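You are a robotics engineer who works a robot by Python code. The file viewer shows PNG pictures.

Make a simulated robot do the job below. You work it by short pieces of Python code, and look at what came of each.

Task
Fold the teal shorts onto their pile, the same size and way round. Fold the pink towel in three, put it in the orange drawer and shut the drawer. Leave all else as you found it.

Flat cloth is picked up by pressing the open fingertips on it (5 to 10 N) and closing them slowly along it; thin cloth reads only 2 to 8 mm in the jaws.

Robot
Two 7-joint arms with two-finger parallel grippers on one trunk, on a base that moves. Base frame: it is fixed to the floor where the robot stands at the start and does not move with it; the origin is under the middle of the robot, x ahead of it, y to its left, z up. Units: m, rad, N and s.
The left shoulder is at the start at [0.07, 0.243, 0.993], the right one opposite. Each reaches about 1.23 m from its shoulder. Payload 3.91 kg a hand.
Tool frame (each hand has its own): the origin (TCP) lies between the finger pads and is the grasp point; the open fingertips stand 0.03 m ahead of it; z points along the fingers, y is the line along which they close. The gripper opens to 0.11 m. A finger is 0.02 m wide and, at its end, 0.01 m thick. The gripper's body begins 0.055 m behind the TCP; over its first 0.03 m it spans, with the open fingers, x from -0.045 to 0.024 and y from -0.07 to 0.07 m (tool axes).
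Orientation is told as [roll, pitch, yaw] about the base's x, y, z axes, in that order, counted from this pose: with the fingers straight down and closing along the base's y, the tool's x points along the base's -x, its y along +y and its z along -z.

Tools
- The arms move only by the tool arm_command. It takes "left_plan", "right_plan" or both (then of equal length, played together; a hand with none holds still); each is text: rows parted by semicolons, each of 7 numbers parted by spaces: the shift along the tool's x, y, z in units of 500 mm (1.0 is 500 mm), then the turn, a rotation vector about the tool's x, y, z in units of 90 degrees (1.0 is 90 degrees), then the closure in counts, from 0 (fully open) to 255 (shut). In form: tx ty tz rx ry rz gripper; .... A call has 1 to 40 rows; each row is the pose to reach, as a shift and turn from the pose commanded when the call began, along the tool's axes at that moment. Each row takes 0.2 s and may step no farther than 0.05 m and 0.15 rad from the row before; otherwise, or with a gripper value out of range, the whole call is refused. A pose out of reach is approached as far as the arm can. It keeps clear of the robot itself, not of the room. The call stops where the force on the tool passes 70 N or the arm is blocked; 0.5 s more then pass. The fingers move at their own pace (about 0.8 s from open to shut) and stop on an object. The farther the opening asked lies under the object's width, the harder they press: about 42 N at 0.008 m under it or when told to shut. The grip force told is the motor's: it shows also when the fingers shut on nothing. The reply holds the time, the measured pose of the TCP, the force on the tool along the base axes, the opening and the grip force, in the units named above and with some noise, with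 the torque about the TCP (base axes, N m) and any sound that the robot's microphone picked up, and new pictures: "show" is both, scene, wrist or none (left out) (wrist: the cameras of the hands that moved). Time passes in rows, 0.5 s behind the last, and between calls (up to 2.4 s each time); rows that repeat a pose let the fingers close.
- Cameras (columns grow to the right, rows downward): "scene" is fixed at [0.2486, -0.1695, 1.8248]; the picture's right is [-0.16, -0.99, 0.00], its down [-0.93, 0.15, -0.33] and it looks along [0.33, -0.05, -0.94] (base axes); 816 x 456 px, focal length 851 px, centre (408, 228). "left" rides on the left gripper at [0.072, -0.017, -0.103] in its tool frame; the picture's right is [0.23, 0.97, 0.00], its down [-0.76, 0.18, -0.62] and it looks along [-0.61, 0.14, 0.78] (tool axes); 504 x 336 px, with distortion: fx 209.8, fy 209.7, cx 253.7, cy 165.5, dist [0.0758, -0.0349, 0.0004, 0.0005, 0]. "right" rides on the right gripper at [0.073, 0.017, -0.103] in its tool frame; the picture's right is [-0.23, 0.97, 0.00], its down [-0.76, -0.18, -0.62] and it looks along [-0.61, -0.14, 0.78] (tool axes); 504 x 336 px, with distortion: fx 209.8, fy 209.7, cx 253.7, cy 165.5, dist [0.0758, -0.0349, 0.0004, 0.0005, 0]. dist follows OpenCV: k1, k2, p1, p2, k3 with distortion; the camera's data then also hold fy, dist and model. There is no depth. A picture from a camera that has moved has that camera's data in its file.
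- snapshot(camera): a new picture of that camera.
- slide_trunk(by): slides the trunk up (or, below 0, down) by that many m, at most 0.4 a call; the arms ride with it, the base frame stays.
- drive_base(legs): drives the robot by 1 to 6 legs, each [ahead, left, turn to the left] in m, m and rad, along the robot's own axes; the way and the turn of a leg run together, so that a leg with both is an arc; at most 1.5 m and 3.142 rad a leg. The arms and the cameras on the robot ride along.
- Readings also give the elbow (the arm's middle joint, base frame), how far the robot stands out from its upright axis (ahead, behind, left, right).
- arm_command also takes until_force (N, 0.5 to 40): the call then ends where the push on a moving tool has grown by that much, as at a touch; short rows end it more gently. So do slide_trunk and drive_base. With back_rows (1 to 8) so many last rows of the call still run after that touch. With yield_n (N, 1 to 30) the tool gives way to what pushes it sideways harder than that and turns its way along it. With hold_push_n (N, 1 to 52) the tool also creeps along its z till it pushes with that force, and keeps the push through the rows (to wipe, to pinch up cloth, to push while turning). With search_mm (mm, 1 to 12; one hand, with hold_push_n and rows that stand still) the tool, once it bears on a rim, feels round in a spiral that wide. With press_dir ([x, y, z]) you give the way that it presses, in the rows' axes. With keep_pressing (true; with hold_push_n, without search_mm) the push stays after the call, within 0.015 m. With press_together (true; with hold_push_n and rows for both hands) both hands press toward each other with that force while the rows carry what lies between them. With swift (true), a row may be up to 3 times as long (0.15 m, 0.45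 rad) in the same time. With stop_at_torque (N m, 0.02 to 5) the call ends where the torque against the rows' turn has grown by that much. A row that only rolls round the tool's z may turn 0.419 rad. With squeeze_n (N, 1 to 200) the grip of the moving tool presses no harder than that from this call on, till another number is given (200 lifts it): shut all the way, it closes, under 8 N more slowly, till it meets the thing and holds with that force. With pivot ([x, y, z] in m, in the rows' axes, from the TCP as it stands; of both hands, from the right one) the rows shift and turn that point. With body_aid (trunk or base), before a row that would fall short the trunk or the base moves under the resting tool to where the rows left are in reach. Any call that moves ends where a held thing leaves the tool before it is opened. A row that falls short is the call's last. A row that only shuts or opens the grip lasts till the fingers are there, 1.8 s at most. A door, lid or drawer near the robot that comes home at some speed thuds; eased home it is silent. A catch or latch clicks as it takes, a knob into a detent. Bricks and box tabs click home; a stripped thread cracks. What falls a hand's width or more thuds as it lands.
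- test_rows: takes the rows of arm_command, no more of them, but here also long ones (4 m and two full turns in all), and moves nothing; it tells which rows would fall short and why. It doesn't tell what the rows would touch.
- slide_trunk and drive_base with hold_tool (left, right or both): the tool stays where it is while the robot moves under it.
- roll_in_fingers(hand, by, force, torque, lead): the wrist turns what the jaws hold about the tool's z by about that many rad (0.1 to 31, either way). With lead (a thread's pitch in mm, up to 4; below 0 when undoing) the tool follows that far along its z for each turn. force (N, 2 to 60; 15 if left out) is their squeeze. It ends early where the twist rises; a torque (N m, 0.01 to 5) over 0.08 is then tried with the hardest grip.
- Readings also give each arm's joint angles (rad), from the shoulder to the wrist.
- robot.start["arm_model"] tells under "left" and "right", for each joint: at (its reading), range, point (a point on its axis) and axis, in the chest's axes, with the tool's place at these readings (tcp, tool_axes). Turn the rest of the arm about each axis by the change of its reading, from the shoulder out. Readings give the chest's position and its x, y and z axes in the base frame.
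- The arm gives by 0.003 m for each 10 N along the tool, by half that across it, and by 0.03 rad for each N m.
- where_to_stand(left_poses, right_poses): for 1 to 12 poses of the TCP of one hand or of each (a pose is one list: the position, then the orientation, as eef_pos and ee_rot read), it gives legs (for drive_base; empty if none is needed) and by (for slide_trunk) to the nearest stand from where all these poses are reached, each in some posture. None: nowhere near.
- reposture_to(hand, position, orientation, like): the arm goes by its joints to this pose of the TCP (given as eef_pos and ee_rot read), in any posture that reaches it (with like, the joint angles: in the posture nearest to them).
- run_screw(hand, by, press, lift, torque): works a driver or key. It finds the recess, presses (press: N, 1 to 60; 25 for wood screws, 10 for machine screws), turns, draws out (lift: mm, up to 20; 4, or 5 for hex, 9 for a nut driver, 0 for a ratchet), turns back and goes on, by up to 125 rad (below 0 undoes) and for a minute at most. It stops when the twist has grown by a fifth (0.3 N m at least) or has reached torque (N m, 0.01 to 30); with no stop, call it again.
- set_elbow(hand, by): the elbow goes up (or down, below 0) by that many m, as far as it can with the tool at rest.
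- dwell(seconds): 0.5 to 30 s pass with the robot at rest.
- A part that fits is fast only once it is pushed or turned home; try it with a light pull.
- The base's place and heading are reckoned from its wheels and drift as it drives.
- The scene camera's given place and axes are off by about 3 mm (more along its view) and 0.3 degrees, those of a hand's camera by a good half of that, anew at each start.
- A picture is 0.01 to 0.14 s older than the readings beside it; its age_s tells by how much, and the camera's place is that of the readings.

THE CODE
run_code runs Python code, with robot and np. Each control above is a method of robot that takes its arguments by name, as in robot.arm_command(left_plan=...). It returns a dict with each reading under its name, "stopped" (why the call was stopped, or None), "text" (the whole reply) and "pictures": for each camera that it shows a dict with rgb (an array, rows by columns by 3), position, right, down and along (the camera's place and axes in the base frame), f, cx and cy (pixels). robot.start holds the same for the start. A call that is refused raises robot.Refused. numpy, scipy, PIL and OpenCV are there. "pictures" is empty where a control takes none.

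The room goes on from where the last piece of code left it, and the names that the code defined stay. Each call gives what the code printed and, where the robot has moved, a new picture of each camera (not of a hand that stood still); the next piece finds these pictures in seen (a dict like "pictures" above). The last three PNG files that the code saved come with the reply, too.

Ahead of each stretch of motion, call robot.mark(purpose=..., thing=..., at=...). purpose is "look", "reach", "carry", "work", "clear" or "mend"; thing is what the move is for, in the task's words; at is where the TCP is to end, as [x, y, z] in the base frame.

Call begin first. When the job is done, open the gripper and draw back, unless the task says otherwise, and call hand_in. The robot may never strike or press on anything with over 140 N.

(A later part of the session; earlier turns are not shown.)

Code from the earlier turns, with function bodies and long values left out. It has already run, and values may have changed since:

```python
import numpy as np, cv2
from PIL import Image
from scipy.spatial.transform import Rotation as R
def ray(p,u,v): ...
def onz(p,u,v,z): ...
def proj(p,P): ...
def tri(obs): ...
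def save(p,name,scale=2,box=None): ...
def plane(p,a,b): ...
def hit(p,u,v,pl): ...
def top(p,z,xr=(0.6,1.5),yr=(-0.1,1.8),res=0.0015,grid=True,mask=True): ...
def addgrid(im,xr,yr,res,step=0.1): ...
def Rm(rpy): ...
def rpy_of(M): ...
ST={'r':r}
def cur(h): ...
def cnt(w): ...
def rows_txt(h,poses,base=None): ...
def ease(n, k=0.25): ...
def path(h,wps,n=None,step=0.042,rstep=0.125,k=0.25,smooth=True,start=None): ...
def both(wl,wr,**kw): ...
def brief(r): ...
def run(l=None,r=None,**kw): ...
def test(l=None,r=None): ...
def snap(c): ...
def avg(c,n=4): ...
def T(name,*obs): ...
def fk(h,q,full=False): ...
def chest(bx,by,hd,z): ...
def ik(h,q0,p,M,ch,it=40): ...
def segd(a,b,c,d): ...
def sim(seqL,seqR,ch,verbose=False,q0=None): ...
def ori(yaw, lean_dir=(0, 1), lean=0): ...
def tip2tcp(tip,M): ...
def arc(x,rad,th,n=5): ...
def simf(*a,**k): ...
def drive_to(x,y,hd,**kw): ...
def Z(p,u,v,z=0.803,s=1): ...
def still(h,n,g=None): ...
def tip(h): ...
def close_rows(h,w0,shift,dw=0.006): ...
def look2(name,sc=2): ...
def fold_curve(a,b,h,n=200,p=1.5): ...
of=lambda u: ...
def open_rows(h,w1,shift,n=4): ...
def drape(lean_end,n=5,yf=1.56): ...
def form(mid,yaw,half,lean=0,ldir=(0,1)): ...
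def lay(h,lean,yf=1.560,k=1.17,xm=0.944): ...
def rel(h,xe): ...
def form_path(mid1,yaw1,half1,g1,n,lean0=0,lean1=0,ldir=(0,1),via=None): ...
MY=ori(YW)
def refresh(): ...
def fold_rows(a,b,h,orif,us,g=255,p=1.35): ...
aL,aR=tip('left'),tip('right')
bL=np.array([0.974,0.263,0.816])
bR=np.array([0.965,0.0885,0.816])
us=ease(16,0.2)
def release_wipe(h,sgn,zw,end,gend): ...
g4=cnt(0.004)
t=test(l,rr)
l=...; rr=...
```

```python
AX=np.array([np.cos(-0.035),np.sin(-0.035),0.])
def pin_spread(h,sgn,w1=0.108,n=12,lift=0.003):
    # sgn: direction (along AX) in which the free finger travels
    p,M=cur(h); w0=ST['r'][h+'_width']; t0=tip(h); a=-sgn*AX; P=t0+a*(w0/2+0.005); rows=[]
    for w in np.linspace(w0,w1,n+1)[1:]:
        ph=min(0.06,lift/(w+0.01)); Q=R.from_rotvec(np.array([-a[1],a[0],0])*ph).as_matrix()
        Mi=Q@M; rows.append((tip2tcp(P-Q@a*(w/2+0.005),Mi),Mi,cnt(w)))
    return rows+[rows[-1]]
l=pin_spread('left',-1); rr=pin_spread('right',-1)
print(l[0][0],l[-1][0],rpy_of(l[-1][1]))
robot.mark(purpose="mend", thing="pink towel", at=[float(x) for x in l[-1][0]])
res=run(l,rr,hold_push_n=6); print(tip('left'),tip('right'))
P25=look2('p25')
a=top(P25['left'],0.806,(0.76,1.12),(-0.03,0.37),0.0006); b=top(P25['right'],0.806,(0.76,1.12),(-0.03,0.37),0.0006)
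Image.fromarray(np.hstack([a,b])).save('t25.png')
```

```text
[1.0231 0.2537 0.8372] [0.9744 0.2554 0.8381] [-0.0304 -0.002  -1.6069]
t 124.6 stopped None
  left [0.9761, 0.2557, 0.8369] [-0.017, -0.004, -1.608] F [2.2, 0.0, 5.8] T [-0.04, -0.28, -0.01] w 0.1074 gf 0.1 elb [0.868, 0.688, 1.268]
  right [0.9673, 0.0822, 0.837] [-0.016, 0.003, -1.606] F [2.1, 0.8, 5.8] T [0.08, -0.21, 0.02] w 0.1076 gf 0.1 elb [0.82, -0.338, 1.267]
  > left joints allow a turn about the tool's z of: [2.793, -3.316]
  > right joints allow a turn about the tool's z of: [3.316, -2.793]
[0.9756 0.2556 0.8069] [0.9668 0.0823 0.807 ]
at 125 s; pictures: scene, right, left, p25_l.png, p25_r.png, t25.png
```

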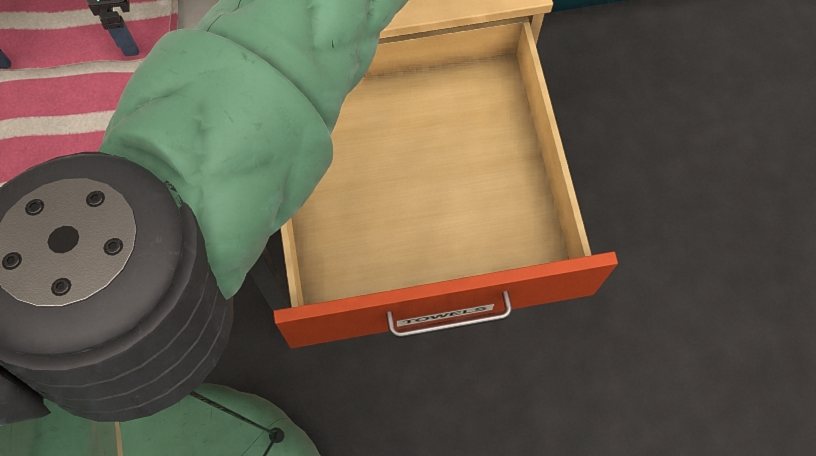

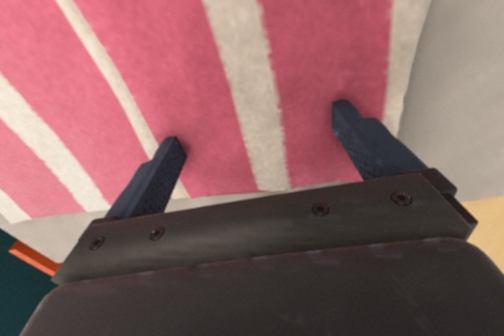

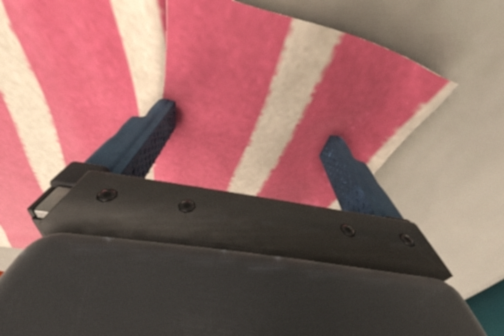

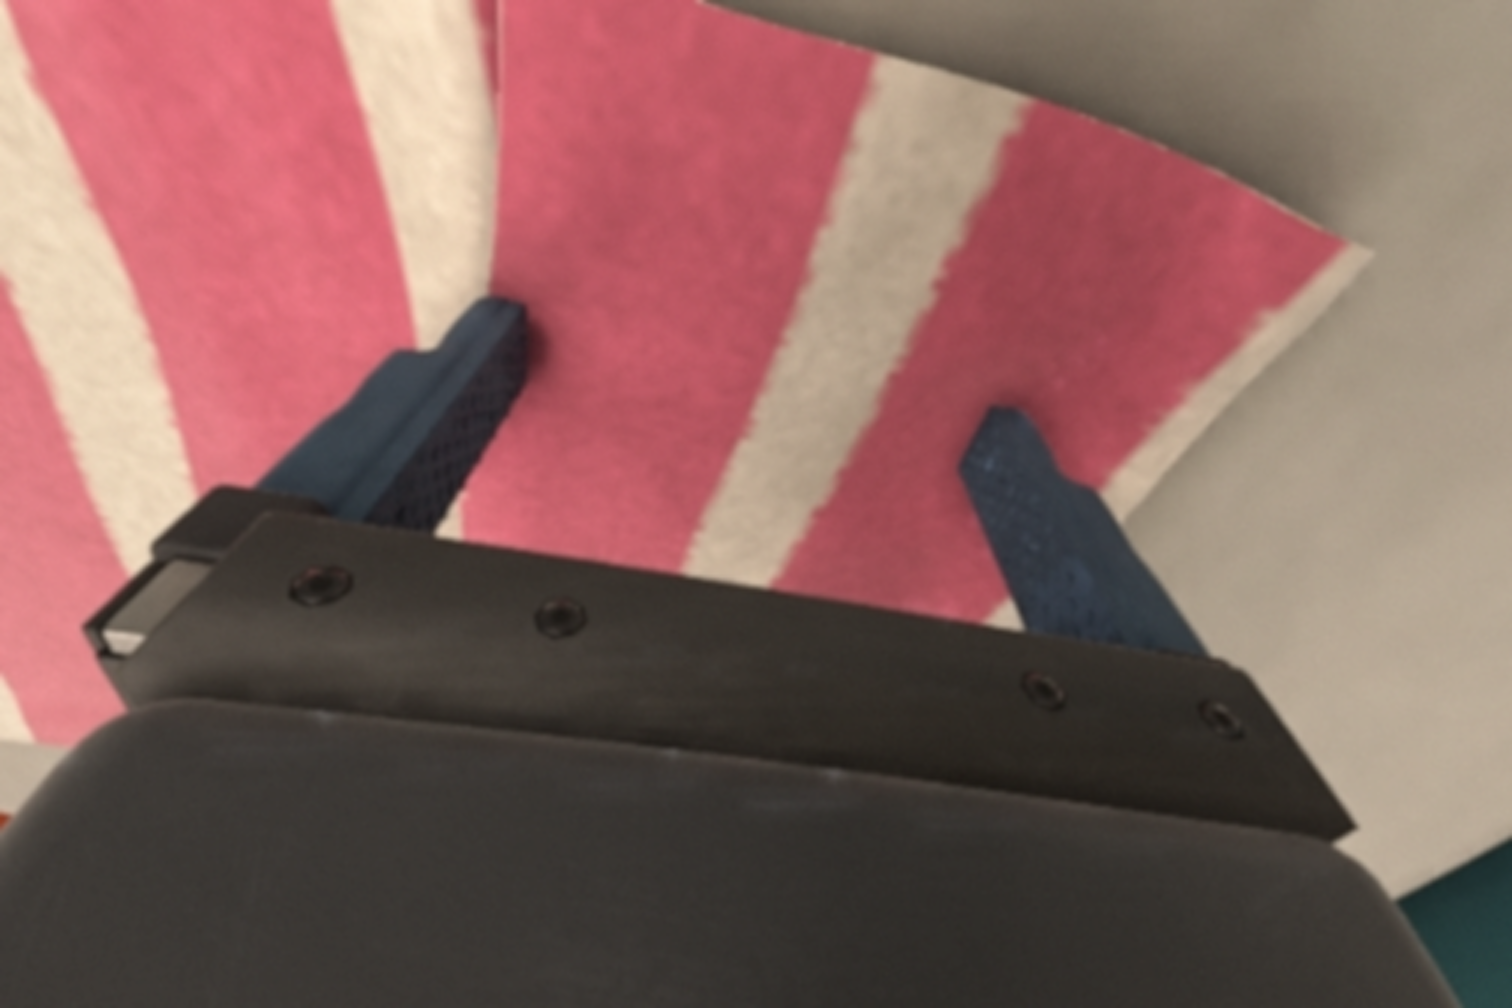

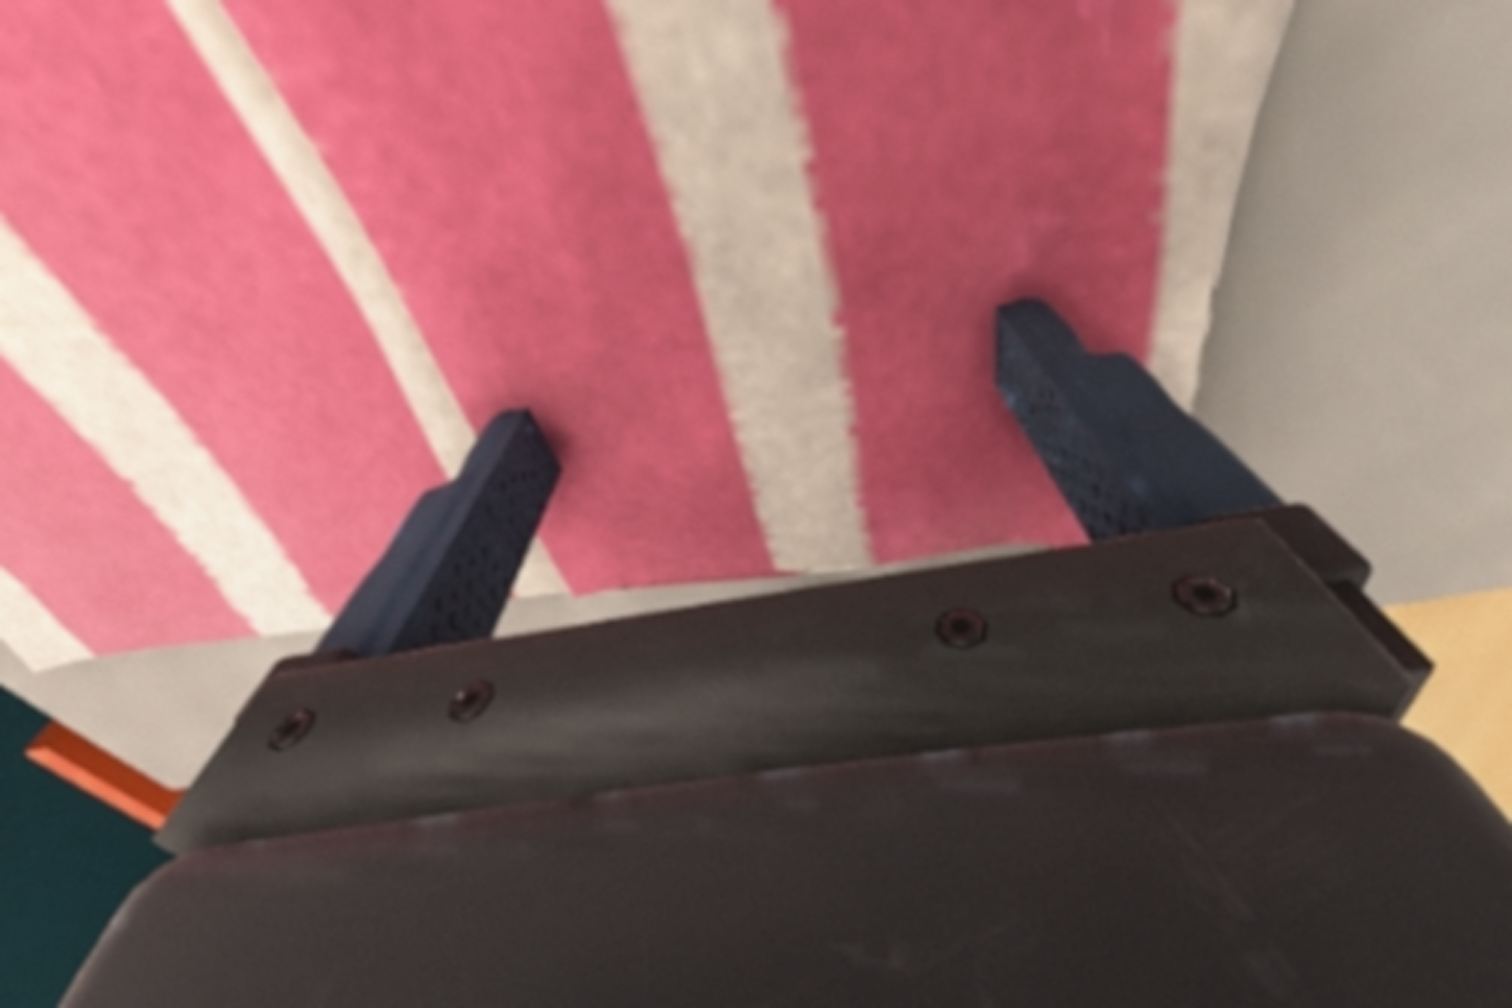

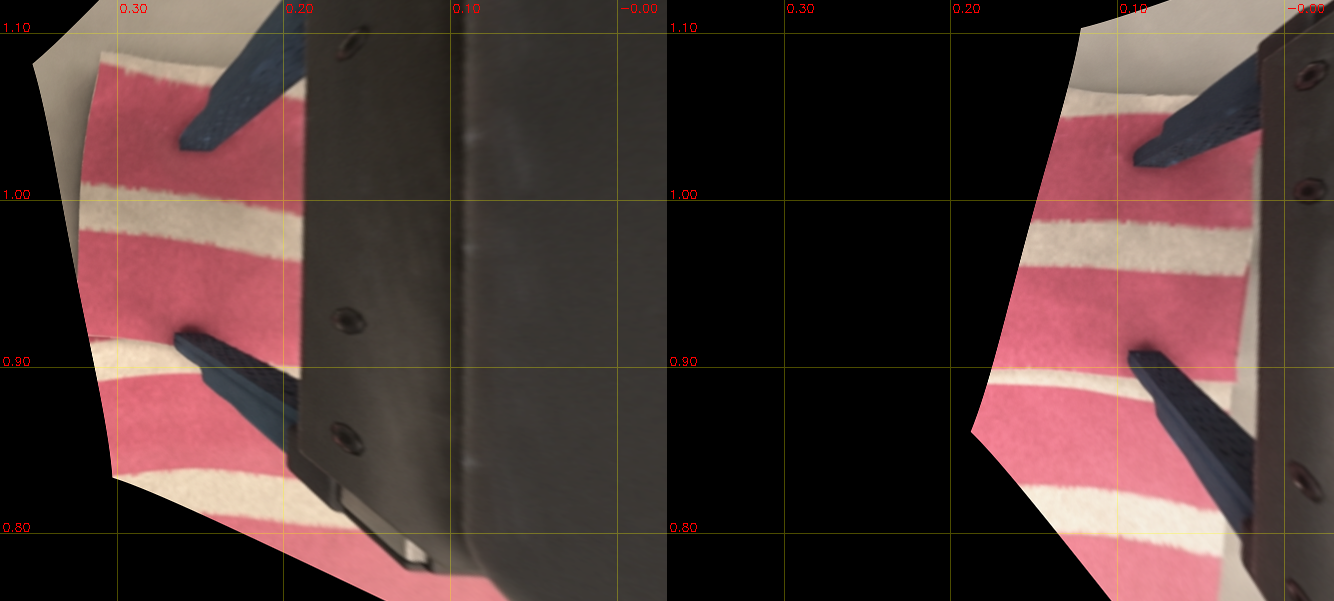

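```python
g=cnt(0.04)
l,rr=both([(tip2tcp((0.965,0.257,0.845),MY),MY,None),(tip2tcp((0.80,0.273,0.875),MY),MY,g),(tip2tcp((0.742,0.276,0.855),MY),MY,g)],
          [(tip2tcp((0.956,0.083,0.845),MY),MY,None),(tip2tcp((0.792,0.098,0.875),MY),MY,g),(tip2tcp((0.734,0.101,0.855),MY),MY,g)],n=10)
t=test(l,rr)
if 'every row is in reach' in t['text']:
    robot.mark(purpose="reach", thing="pink towel", at=[float(x) for x in l[-1][0]])
    res=run(l,rr); print(tip('left'),tip('right')); P26={c:avg(c,2) for c in ('left','right')}
    a=top(P26['left'],0.803,(0.64,0.96),(-0.03,0.37),0.0006); b=top(P26['right'],0.803,(0.64,0.96),(-0.03,0.37),0.0006)
    Image.fromarray(np.hstack([a,b])).save('t26.png')
```

```text
every row is in reach
t 127.5 stopped None
  left [0.7422, 0.2765, 0.8848] [-0.007, -0.005, -1.606] F [0.2, 0.1, -0.2] T [-0.02, 0.03, -0.01] w 0.0405 gf 0.1 elb [0.844, 0.732, 1.261]
  right [0.7341, 0.1005, 0.8854] [-0.012, 0.005, -1.606] F [0.0, -0.1, -0.2] T [0.02, 0.01, 0.0] w 0.0398 gf 0.0 elb [0.796, -0.366, 1.25]
  > left joints allow a turn about the tool's z of: [3.491, -3.316]
  > right joints allow a turn about the tool's z of: [3.316, -3.491]
[0.742  0.2764 0.8548] [0.7337 0.1007 0.8554]
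at 128 s; pictures: scene, right, left, t26.png
```

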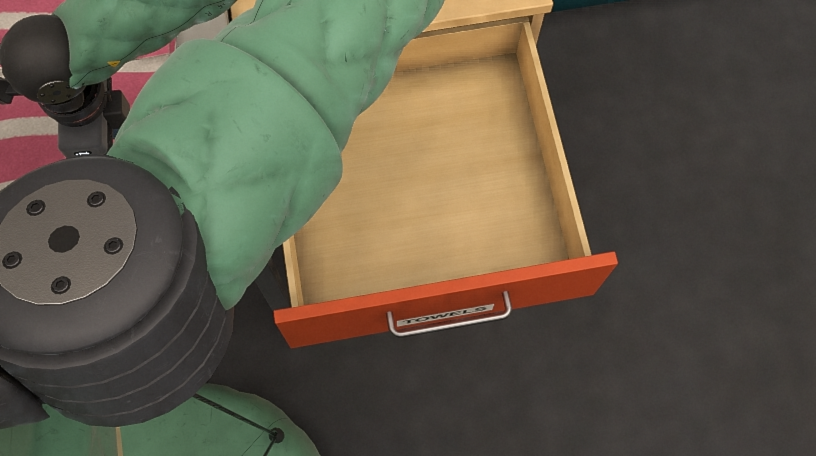

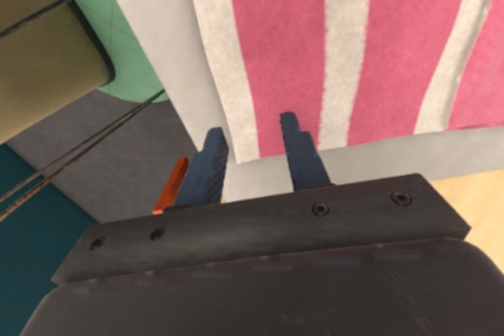

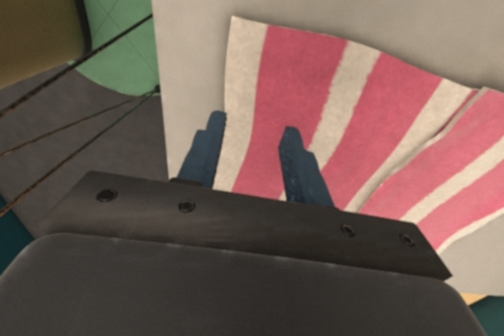

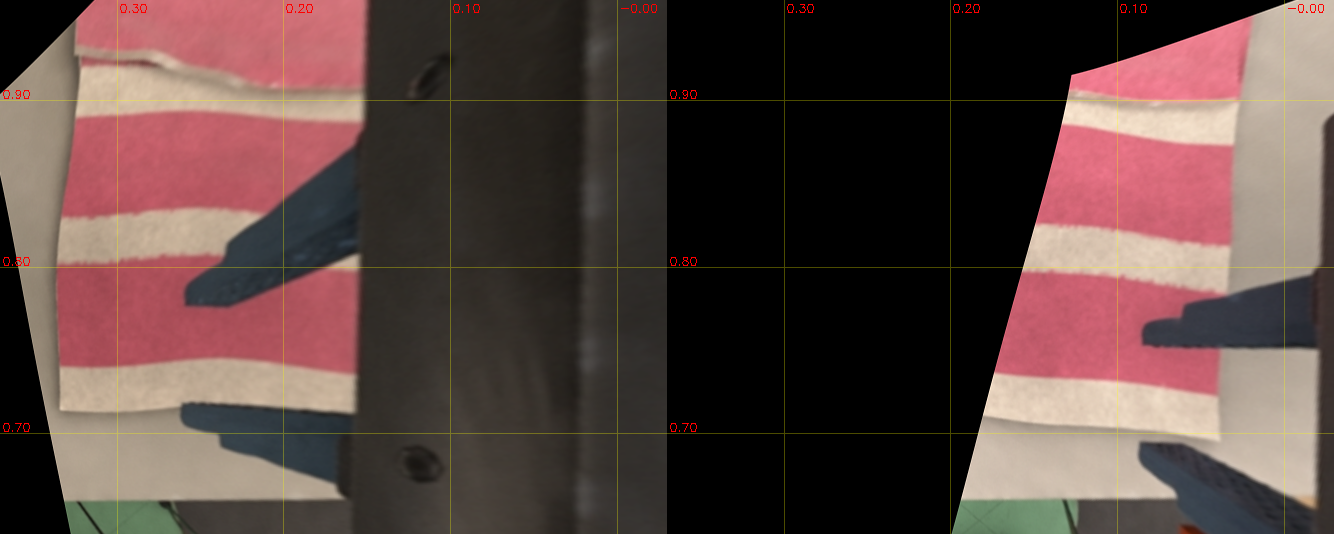

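```python
YW2=-np.pi/2-0.055; MY2=ori(YW2)
l,rr=both([(tip2tcp((0.742,0.275,0.807),MY2),MY2,None)],[(tip2tcp((0.731,0.100,0.807),MY2),MY2,None)],n=4)
robot.mark(purpose="reach", thing="pink towel", at=[float(x) for x in l[-1][0]])
res=run(l,rr); print(tip('left'),tip('right'))
ok=False
if res['stopped'] is None:
    res=run(still('left',4),still('right',4),hold_push_n=7); print(tip('left'),tip('right'))
    if min(res['left_contact_force'][2],res['right_contact_force'][2])>4.5:
        cl=close_rows('left',0.040,(0.017,0,0),0.005); cr=close_rows('right',0.040,(0.017,0,0),0.005)
        res=run(cl+[cl[-1]],cr+[cr[-1]],hold_push_n=7); print(tip('left'),tip('right'))
        ok=min(res['left_width'],res['right_width'])>0.002
        P27=look2('p27')
if ok:
    aL,aR=tip('left'),tip('right')
    bL=np.array([1.026,0.253,0.821]); bR=np.array([1.011,0.0785,0.821])
    us=ease(18,0.2); of=lambda u: ori(YW2,(1,0),0.55*np.clip((u-0.3)/0.7,0,1))
    l=fold_rows(aL,bL,0.118,of,us); rr=fold_rows(aR,bR,0.122,of,us)
    t=test(l,rr)
```

```text
t 129.5 stopped None
  left [0.7418, 0.275, 0.8371] [-0.009, 0.005, -1.623] F [0.3, 0.3, -0.1] T [-0.04, 0.04, -0.01] w 0.0405 gf 0.1 elb [0.844, 0.721, 1.23]
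  right [0.7309, 0.0995, 0.836] [0.003, -0.004, -1.62] F [0.6, -0.1, 0.2] T [0.03, 0.08, 0.01] w 0.0398 gf 0.0 elb [0.795, -0.357, 1.22]
  > left joints allow a turn about the tool's z of: [3.491, -3.491]
  > right joints allow a turn about the tool's z of: [3.665, -3.491]
[0.7415 0.2752 0.8071] [0.731  0.0994 0.806 ]
t 130.5 stopped None
  left [0.742, 0.2748, 0.8331] [-0.005, 0.005, -1.623] F [-0.6, 1.3, 7.8] T [-0.02, -0.04, 0.0] w 0.0405 gf 0.0 elb [0.843, 0.72, 1.228]
  right [0.731, 0.0995, 0.8334] [0.005, -0.004, -1.62] F [0.6, -0.1, 6.4] T [0.02, 0.02, -0.01] w 0.0398 gf 0.1 elb [0.794, -0.357, 1.219]
  > left joints allow a turn about the tool's z of: [3.491, -3.665]
  > right joints allow a turn about the tool's z of: [3.665, -3.491]
[0.7419 0.275  0.8031] [0.7311 0.0994 0.8034]
t 132.6 stopped None
  left [0.7558, 0.2748, 0.8332] [-0.011, 0.005, -1.632] F [-1.6, 0.3, 6.5] T [-0.02, 0.11, -0.01] w 0.0057 gf 5.5 elb [0.844, 0.721, 1.232]
  right [0.7453, 0.1, 0.8334] [0.0, -0.002, -1.625] F [-2.0, 0.2, 6.1] T [-0.06, 0.07, 0.0] w 0.0062 gf 4.4 elb [0.795, -0.357, 1.222]
  > left joints allow a turn about the tool's z of: [3.491, -3.665]
  > right joints allow a turn about the tool's z of: [3.665, -3.491]
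[0.7555 0.275  0.8032] [0.7453 0.0999 0.8034]
every row is in reach
at 133 s; pictures: scene, right, left, p27_l.png, p27_r.png
```

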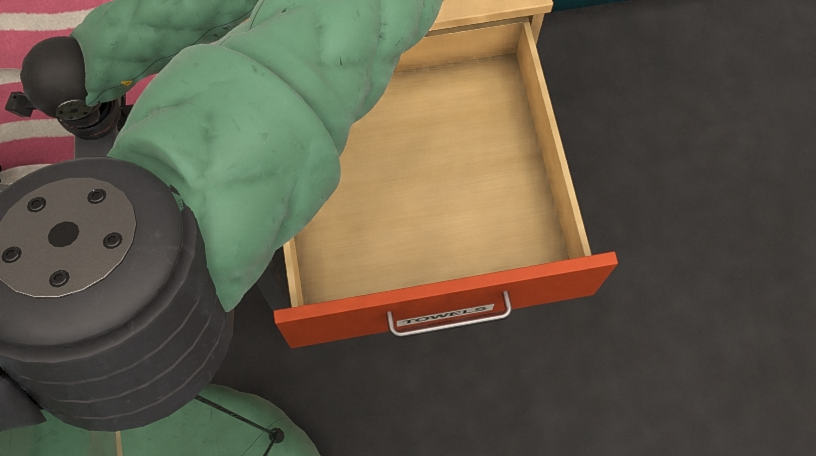

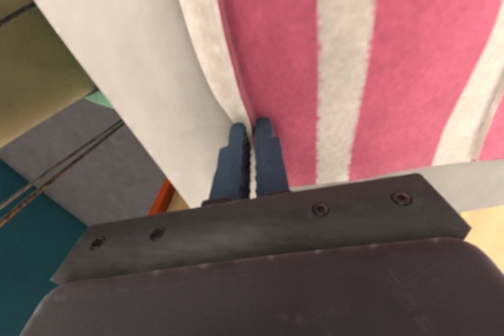

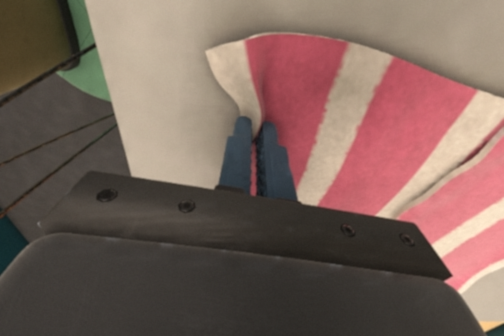

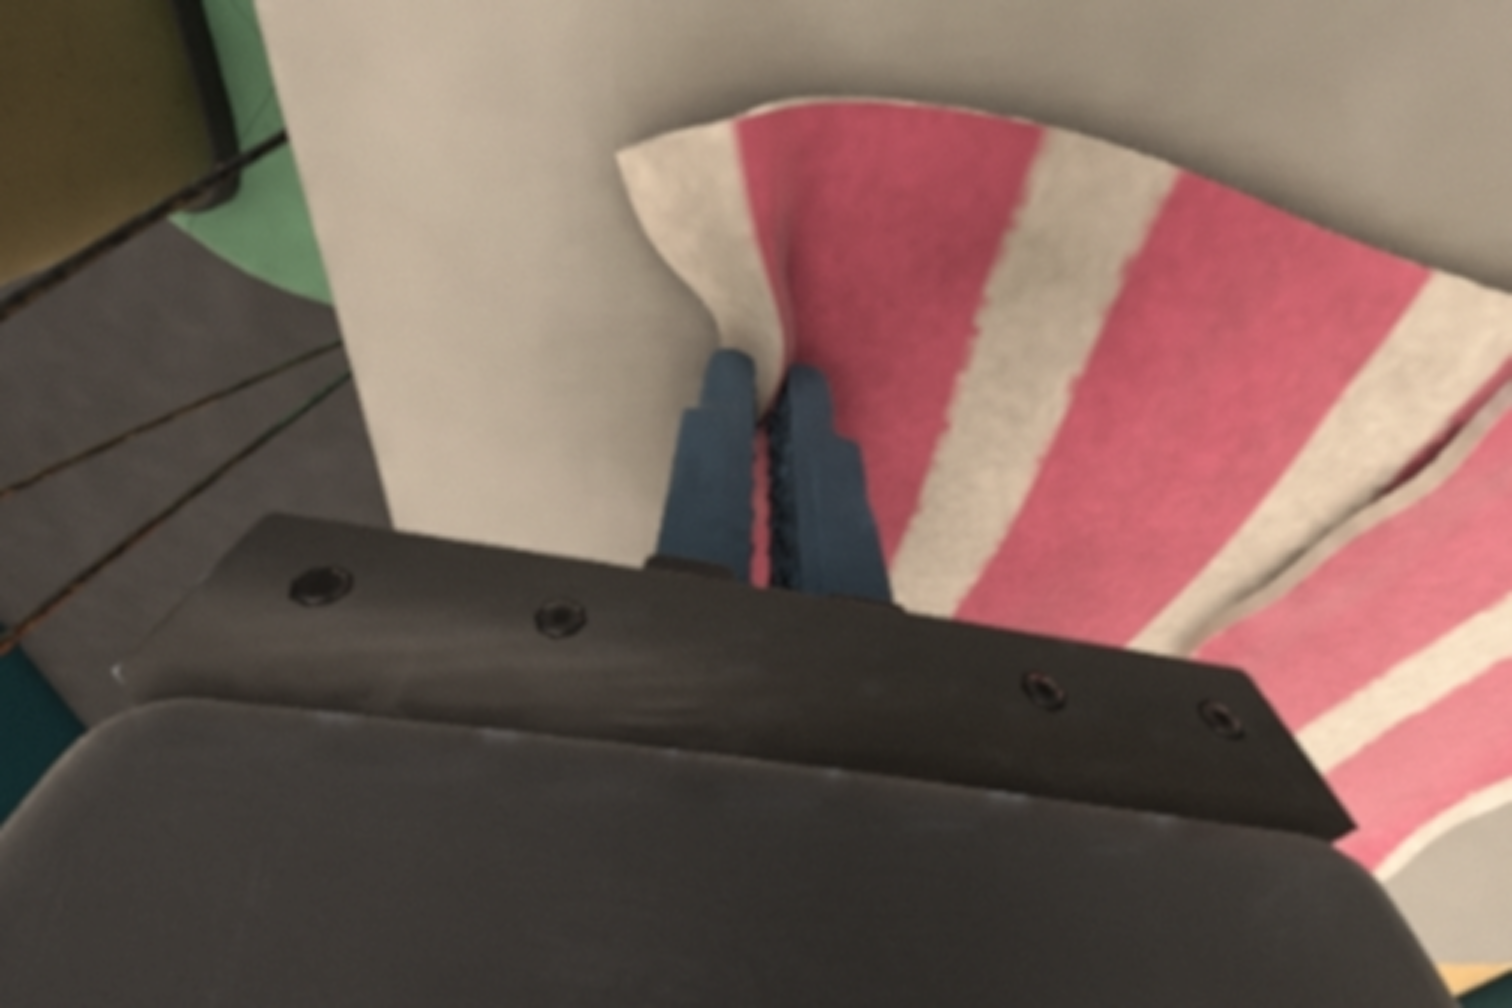

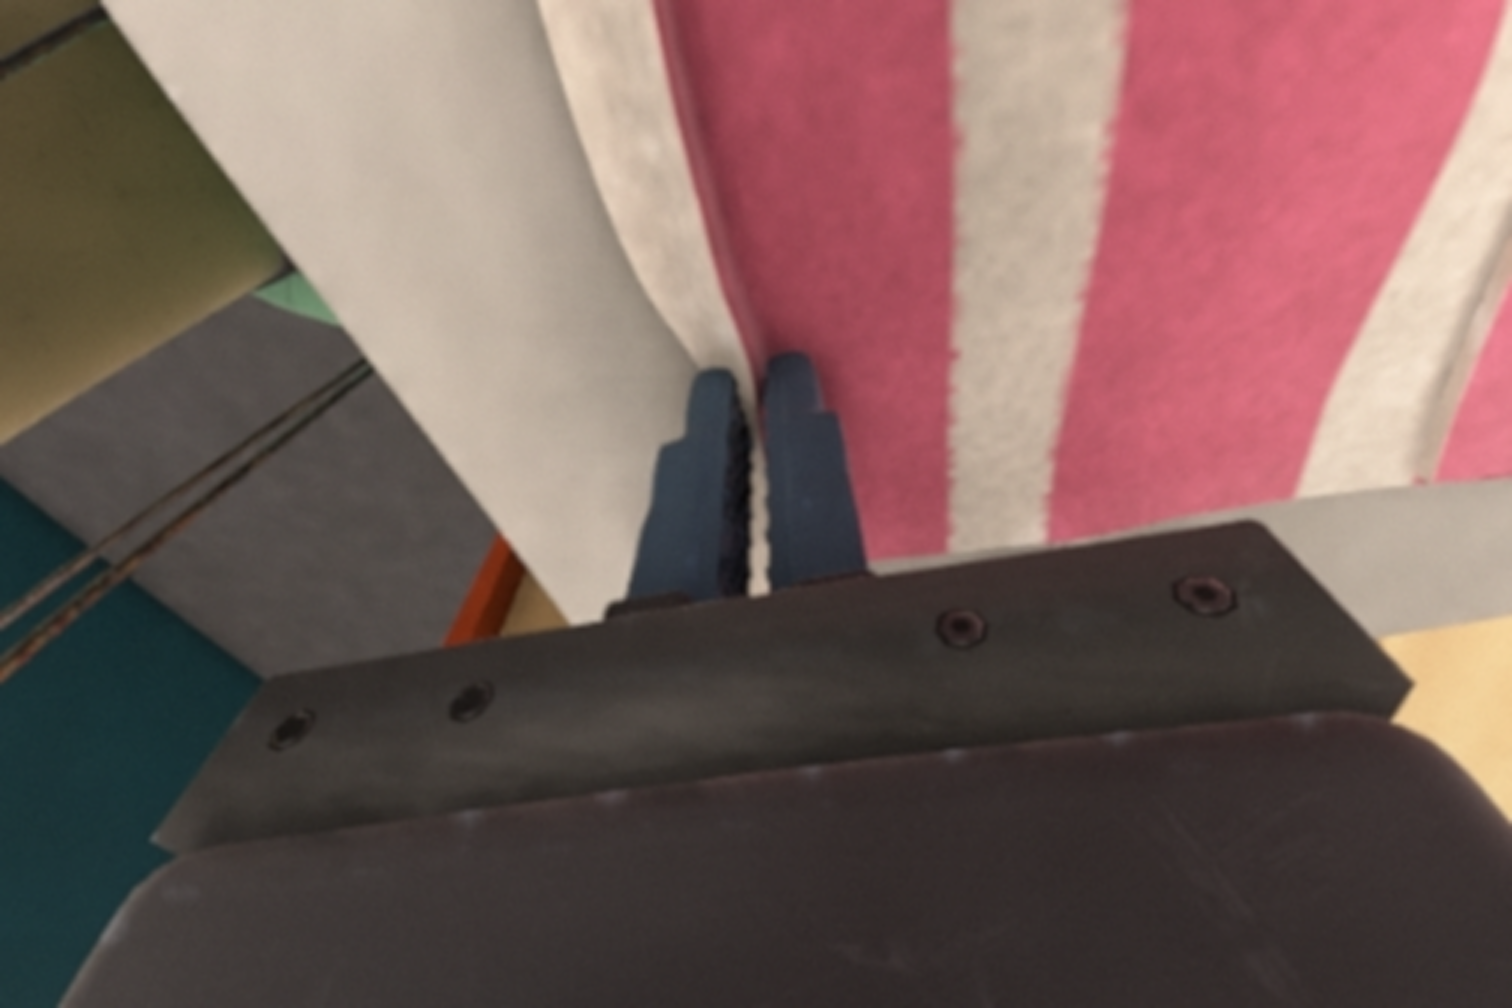

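```python
robot.mark(purpose="work", thing="pink towel", at=[float(x) for x in l[-1][0]])
res=run(l,rr); print(tip('left'),tip('right')); P28=look2('p28')
a=top(P28['left'],0.811,(0.82,1.15),(-0.03,0.37),0.0006); b=top(P28['right'],0.811,(0.82,1.15),(-0.03,0.37),0.0006)
Image.fromarray(np.hstack([a,b])).save('t28.png')
```

```text
t 136.8 stopped None
  left [1.043, 0.2545, 0.8465] [-0.541, -0.03, -1.613] F [0.2, -1.1, 0.1] T [-0.05, 0.05, 0.02] w 0.0055 gf 4.5 elb [0.883, 0.636, 1.232]
  right [1.0273, 0.0782, 0.8452] [-0.546, -0.026, -1.618] F [0.8, 1.2, 0.6] T [0.01, -0.04, -0.02] w 0.0039 gf 41.2 elb [0.849, -0.282, 1.242]
  > left joints allow a turn about the tool's z of: [2.269, -4.014]
  > right joints allow a turn about the tool's z of: [3.84, -2.269]
[1.0275 0.2544 0.8208] [1.0117 0.0783 0.8196]
at 137 s; pictures: scene, right, left, p28_l.png, p28_r.png, t28.png
```

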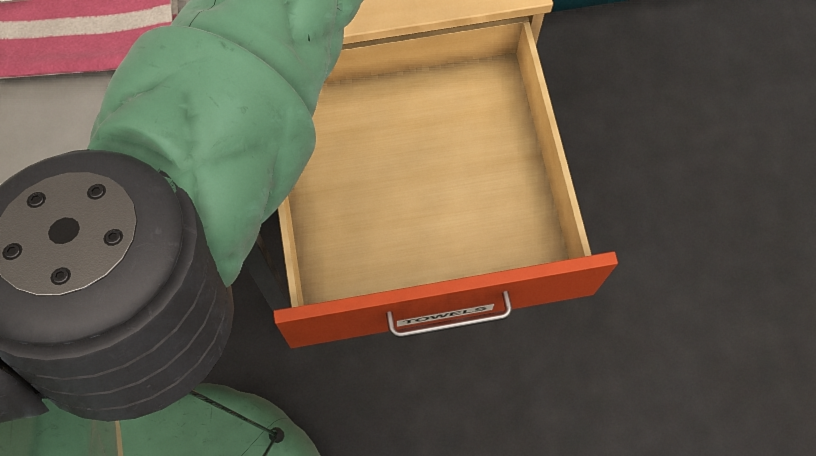

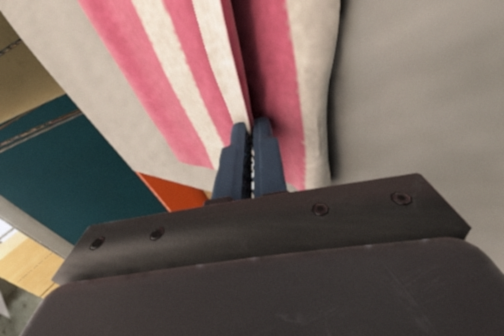

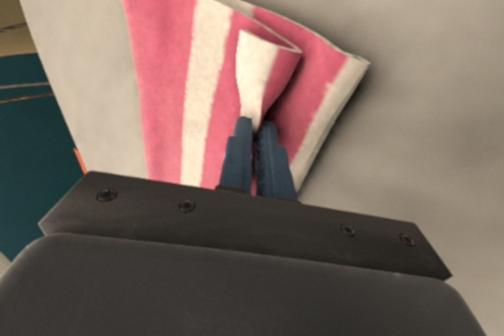

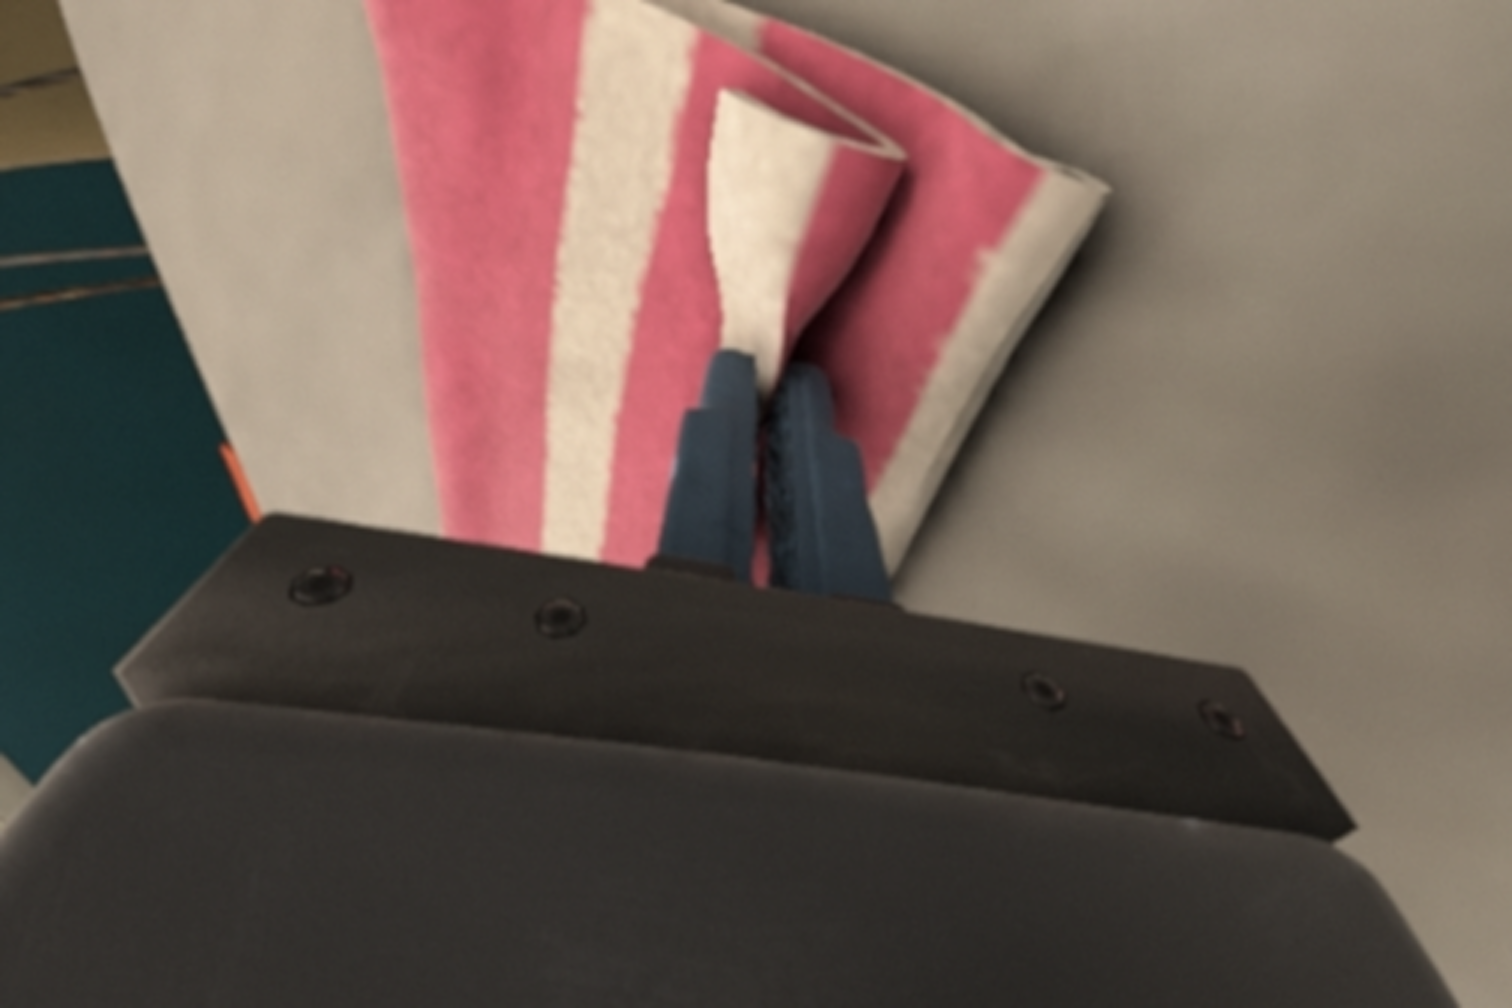

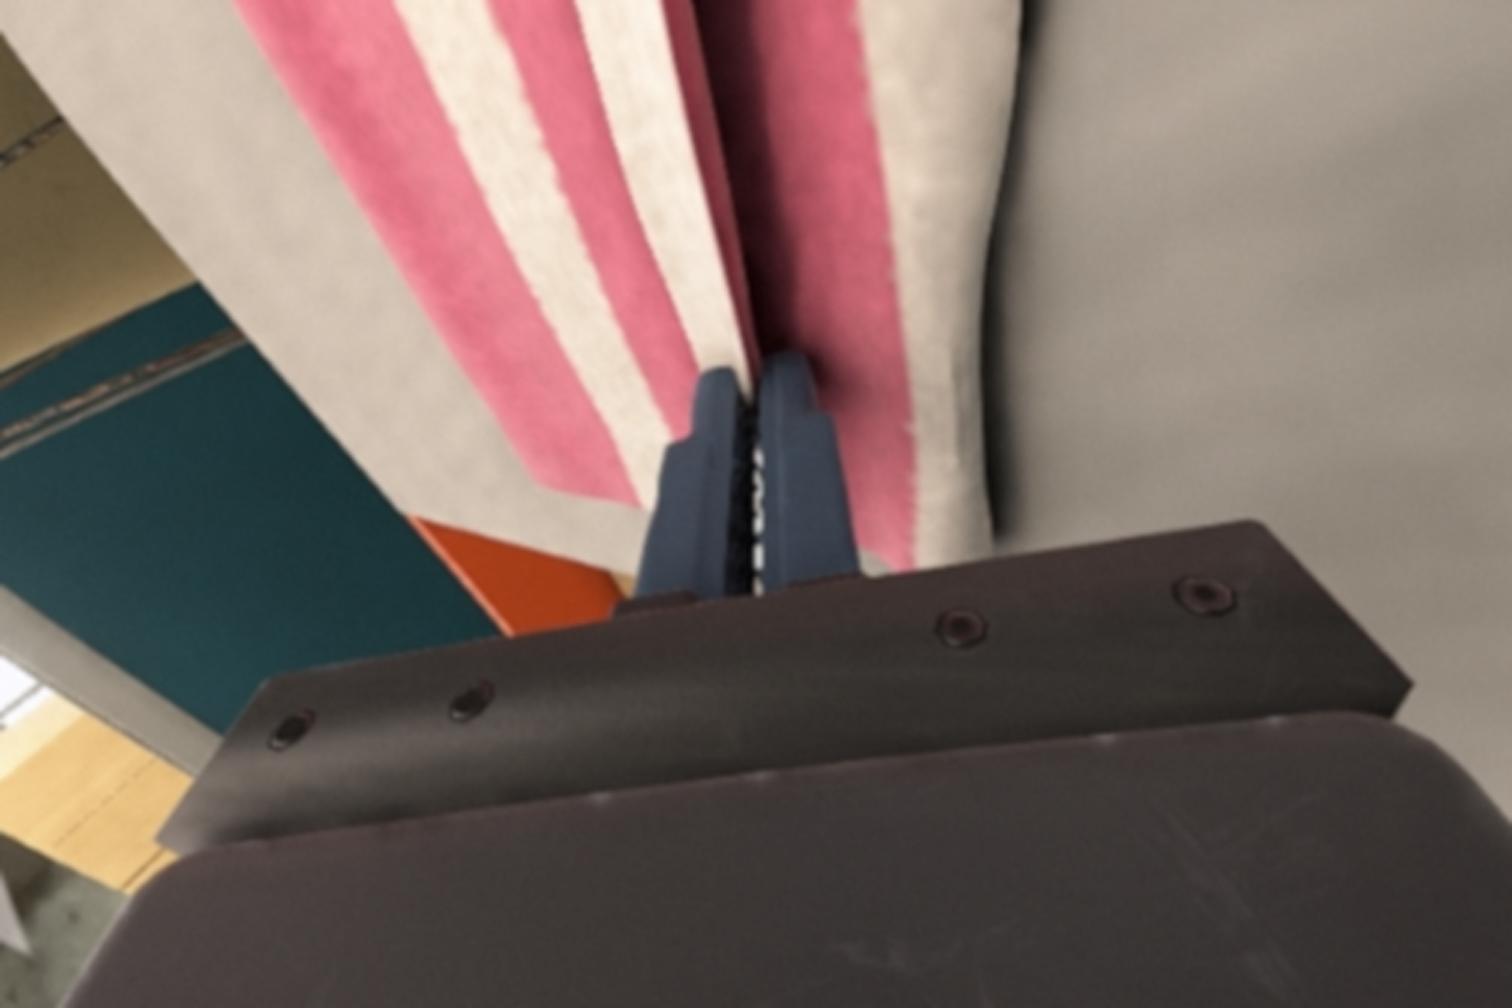

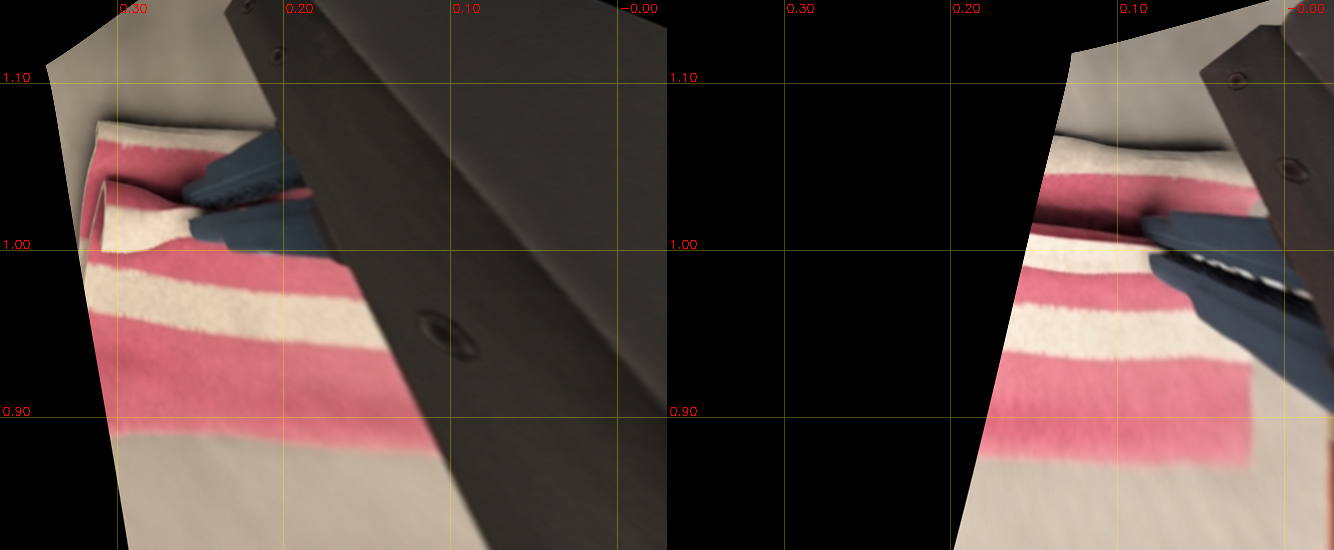

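```python
def rel2(h,end):
    M=cur(h)[1]; nup=np.array([-np.cos(0.55),0,np.sin(0.55)])
    rows=open_rows(h,0.03,nup*0.011,n=2); rows+=[rows[-1]]; p,M,g=rows[-1]; t0=p+0.03*M[:,2]
    M2=ori(YW2,(1,0),0.4)
    rows+=path(h,[(tip2tcp(t0+[0.024,0,0.022],M2),M2,None),(tip2tcp(t0+[0.005,0,0.04],MY2),MY2,cnt(0.02)),(tip2tcp(end,MY2),MY2,g4)],n=8,start=rows[-1])
    return rows
l=rel2('left',(0.975,0.255,0.85)); rr=rel2('right',(0.958,0.080,0.85))
t=test(l,rr)
if 'every row is in reach' in t['text']:
    robot.mark(purpose="work", thing="pink towel", at=[float(x) for x in l[-1][0]])
    res=run(l,rr); print(tip('left'),tip('right')); P29=look2('p29')
    a=top(P29['left'],0.811,(0.82,1.15),(-0.03,0.37),0.0006); b=top(P29['right'],0.811,(0.82,1.15),(-0.03,0.37),0.0006)
    Image.fromarray(np.hstack([a,b])).save('t29.png')
```

```text
every row is in reach
t 140.0 stopped None
  left [0.9745, 0.2543, 0.8797] [-0.002, 0.005, -1.628] F [0.3, 0.3, -0.3] T [-0.05, 0.04, -0.02] w 0.0035 gf 0.1 elb [0.87, 0.693, 1.298]
  right [0.9582, 0.0799, 0.8792] [0.0, -0.002, -1.627] F [0.0, -0.1, 0.0] T [0.03, 0.0, -0.01] w 0.0037 gf 0.0 elb [0.814, -0.351, 1.291]
  > left joints allow a turn about the tool's z of: [2.793, -3.316]
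  > right joints allow a turn about the tool's z of: [3.316, -2.793]
[0.9744 0.2545 0.8497] [0.9582 0.0798 0.8492]
at 140 s; pictures: scene, right, left, p29_l.png, p29_r.png, t29.png
```

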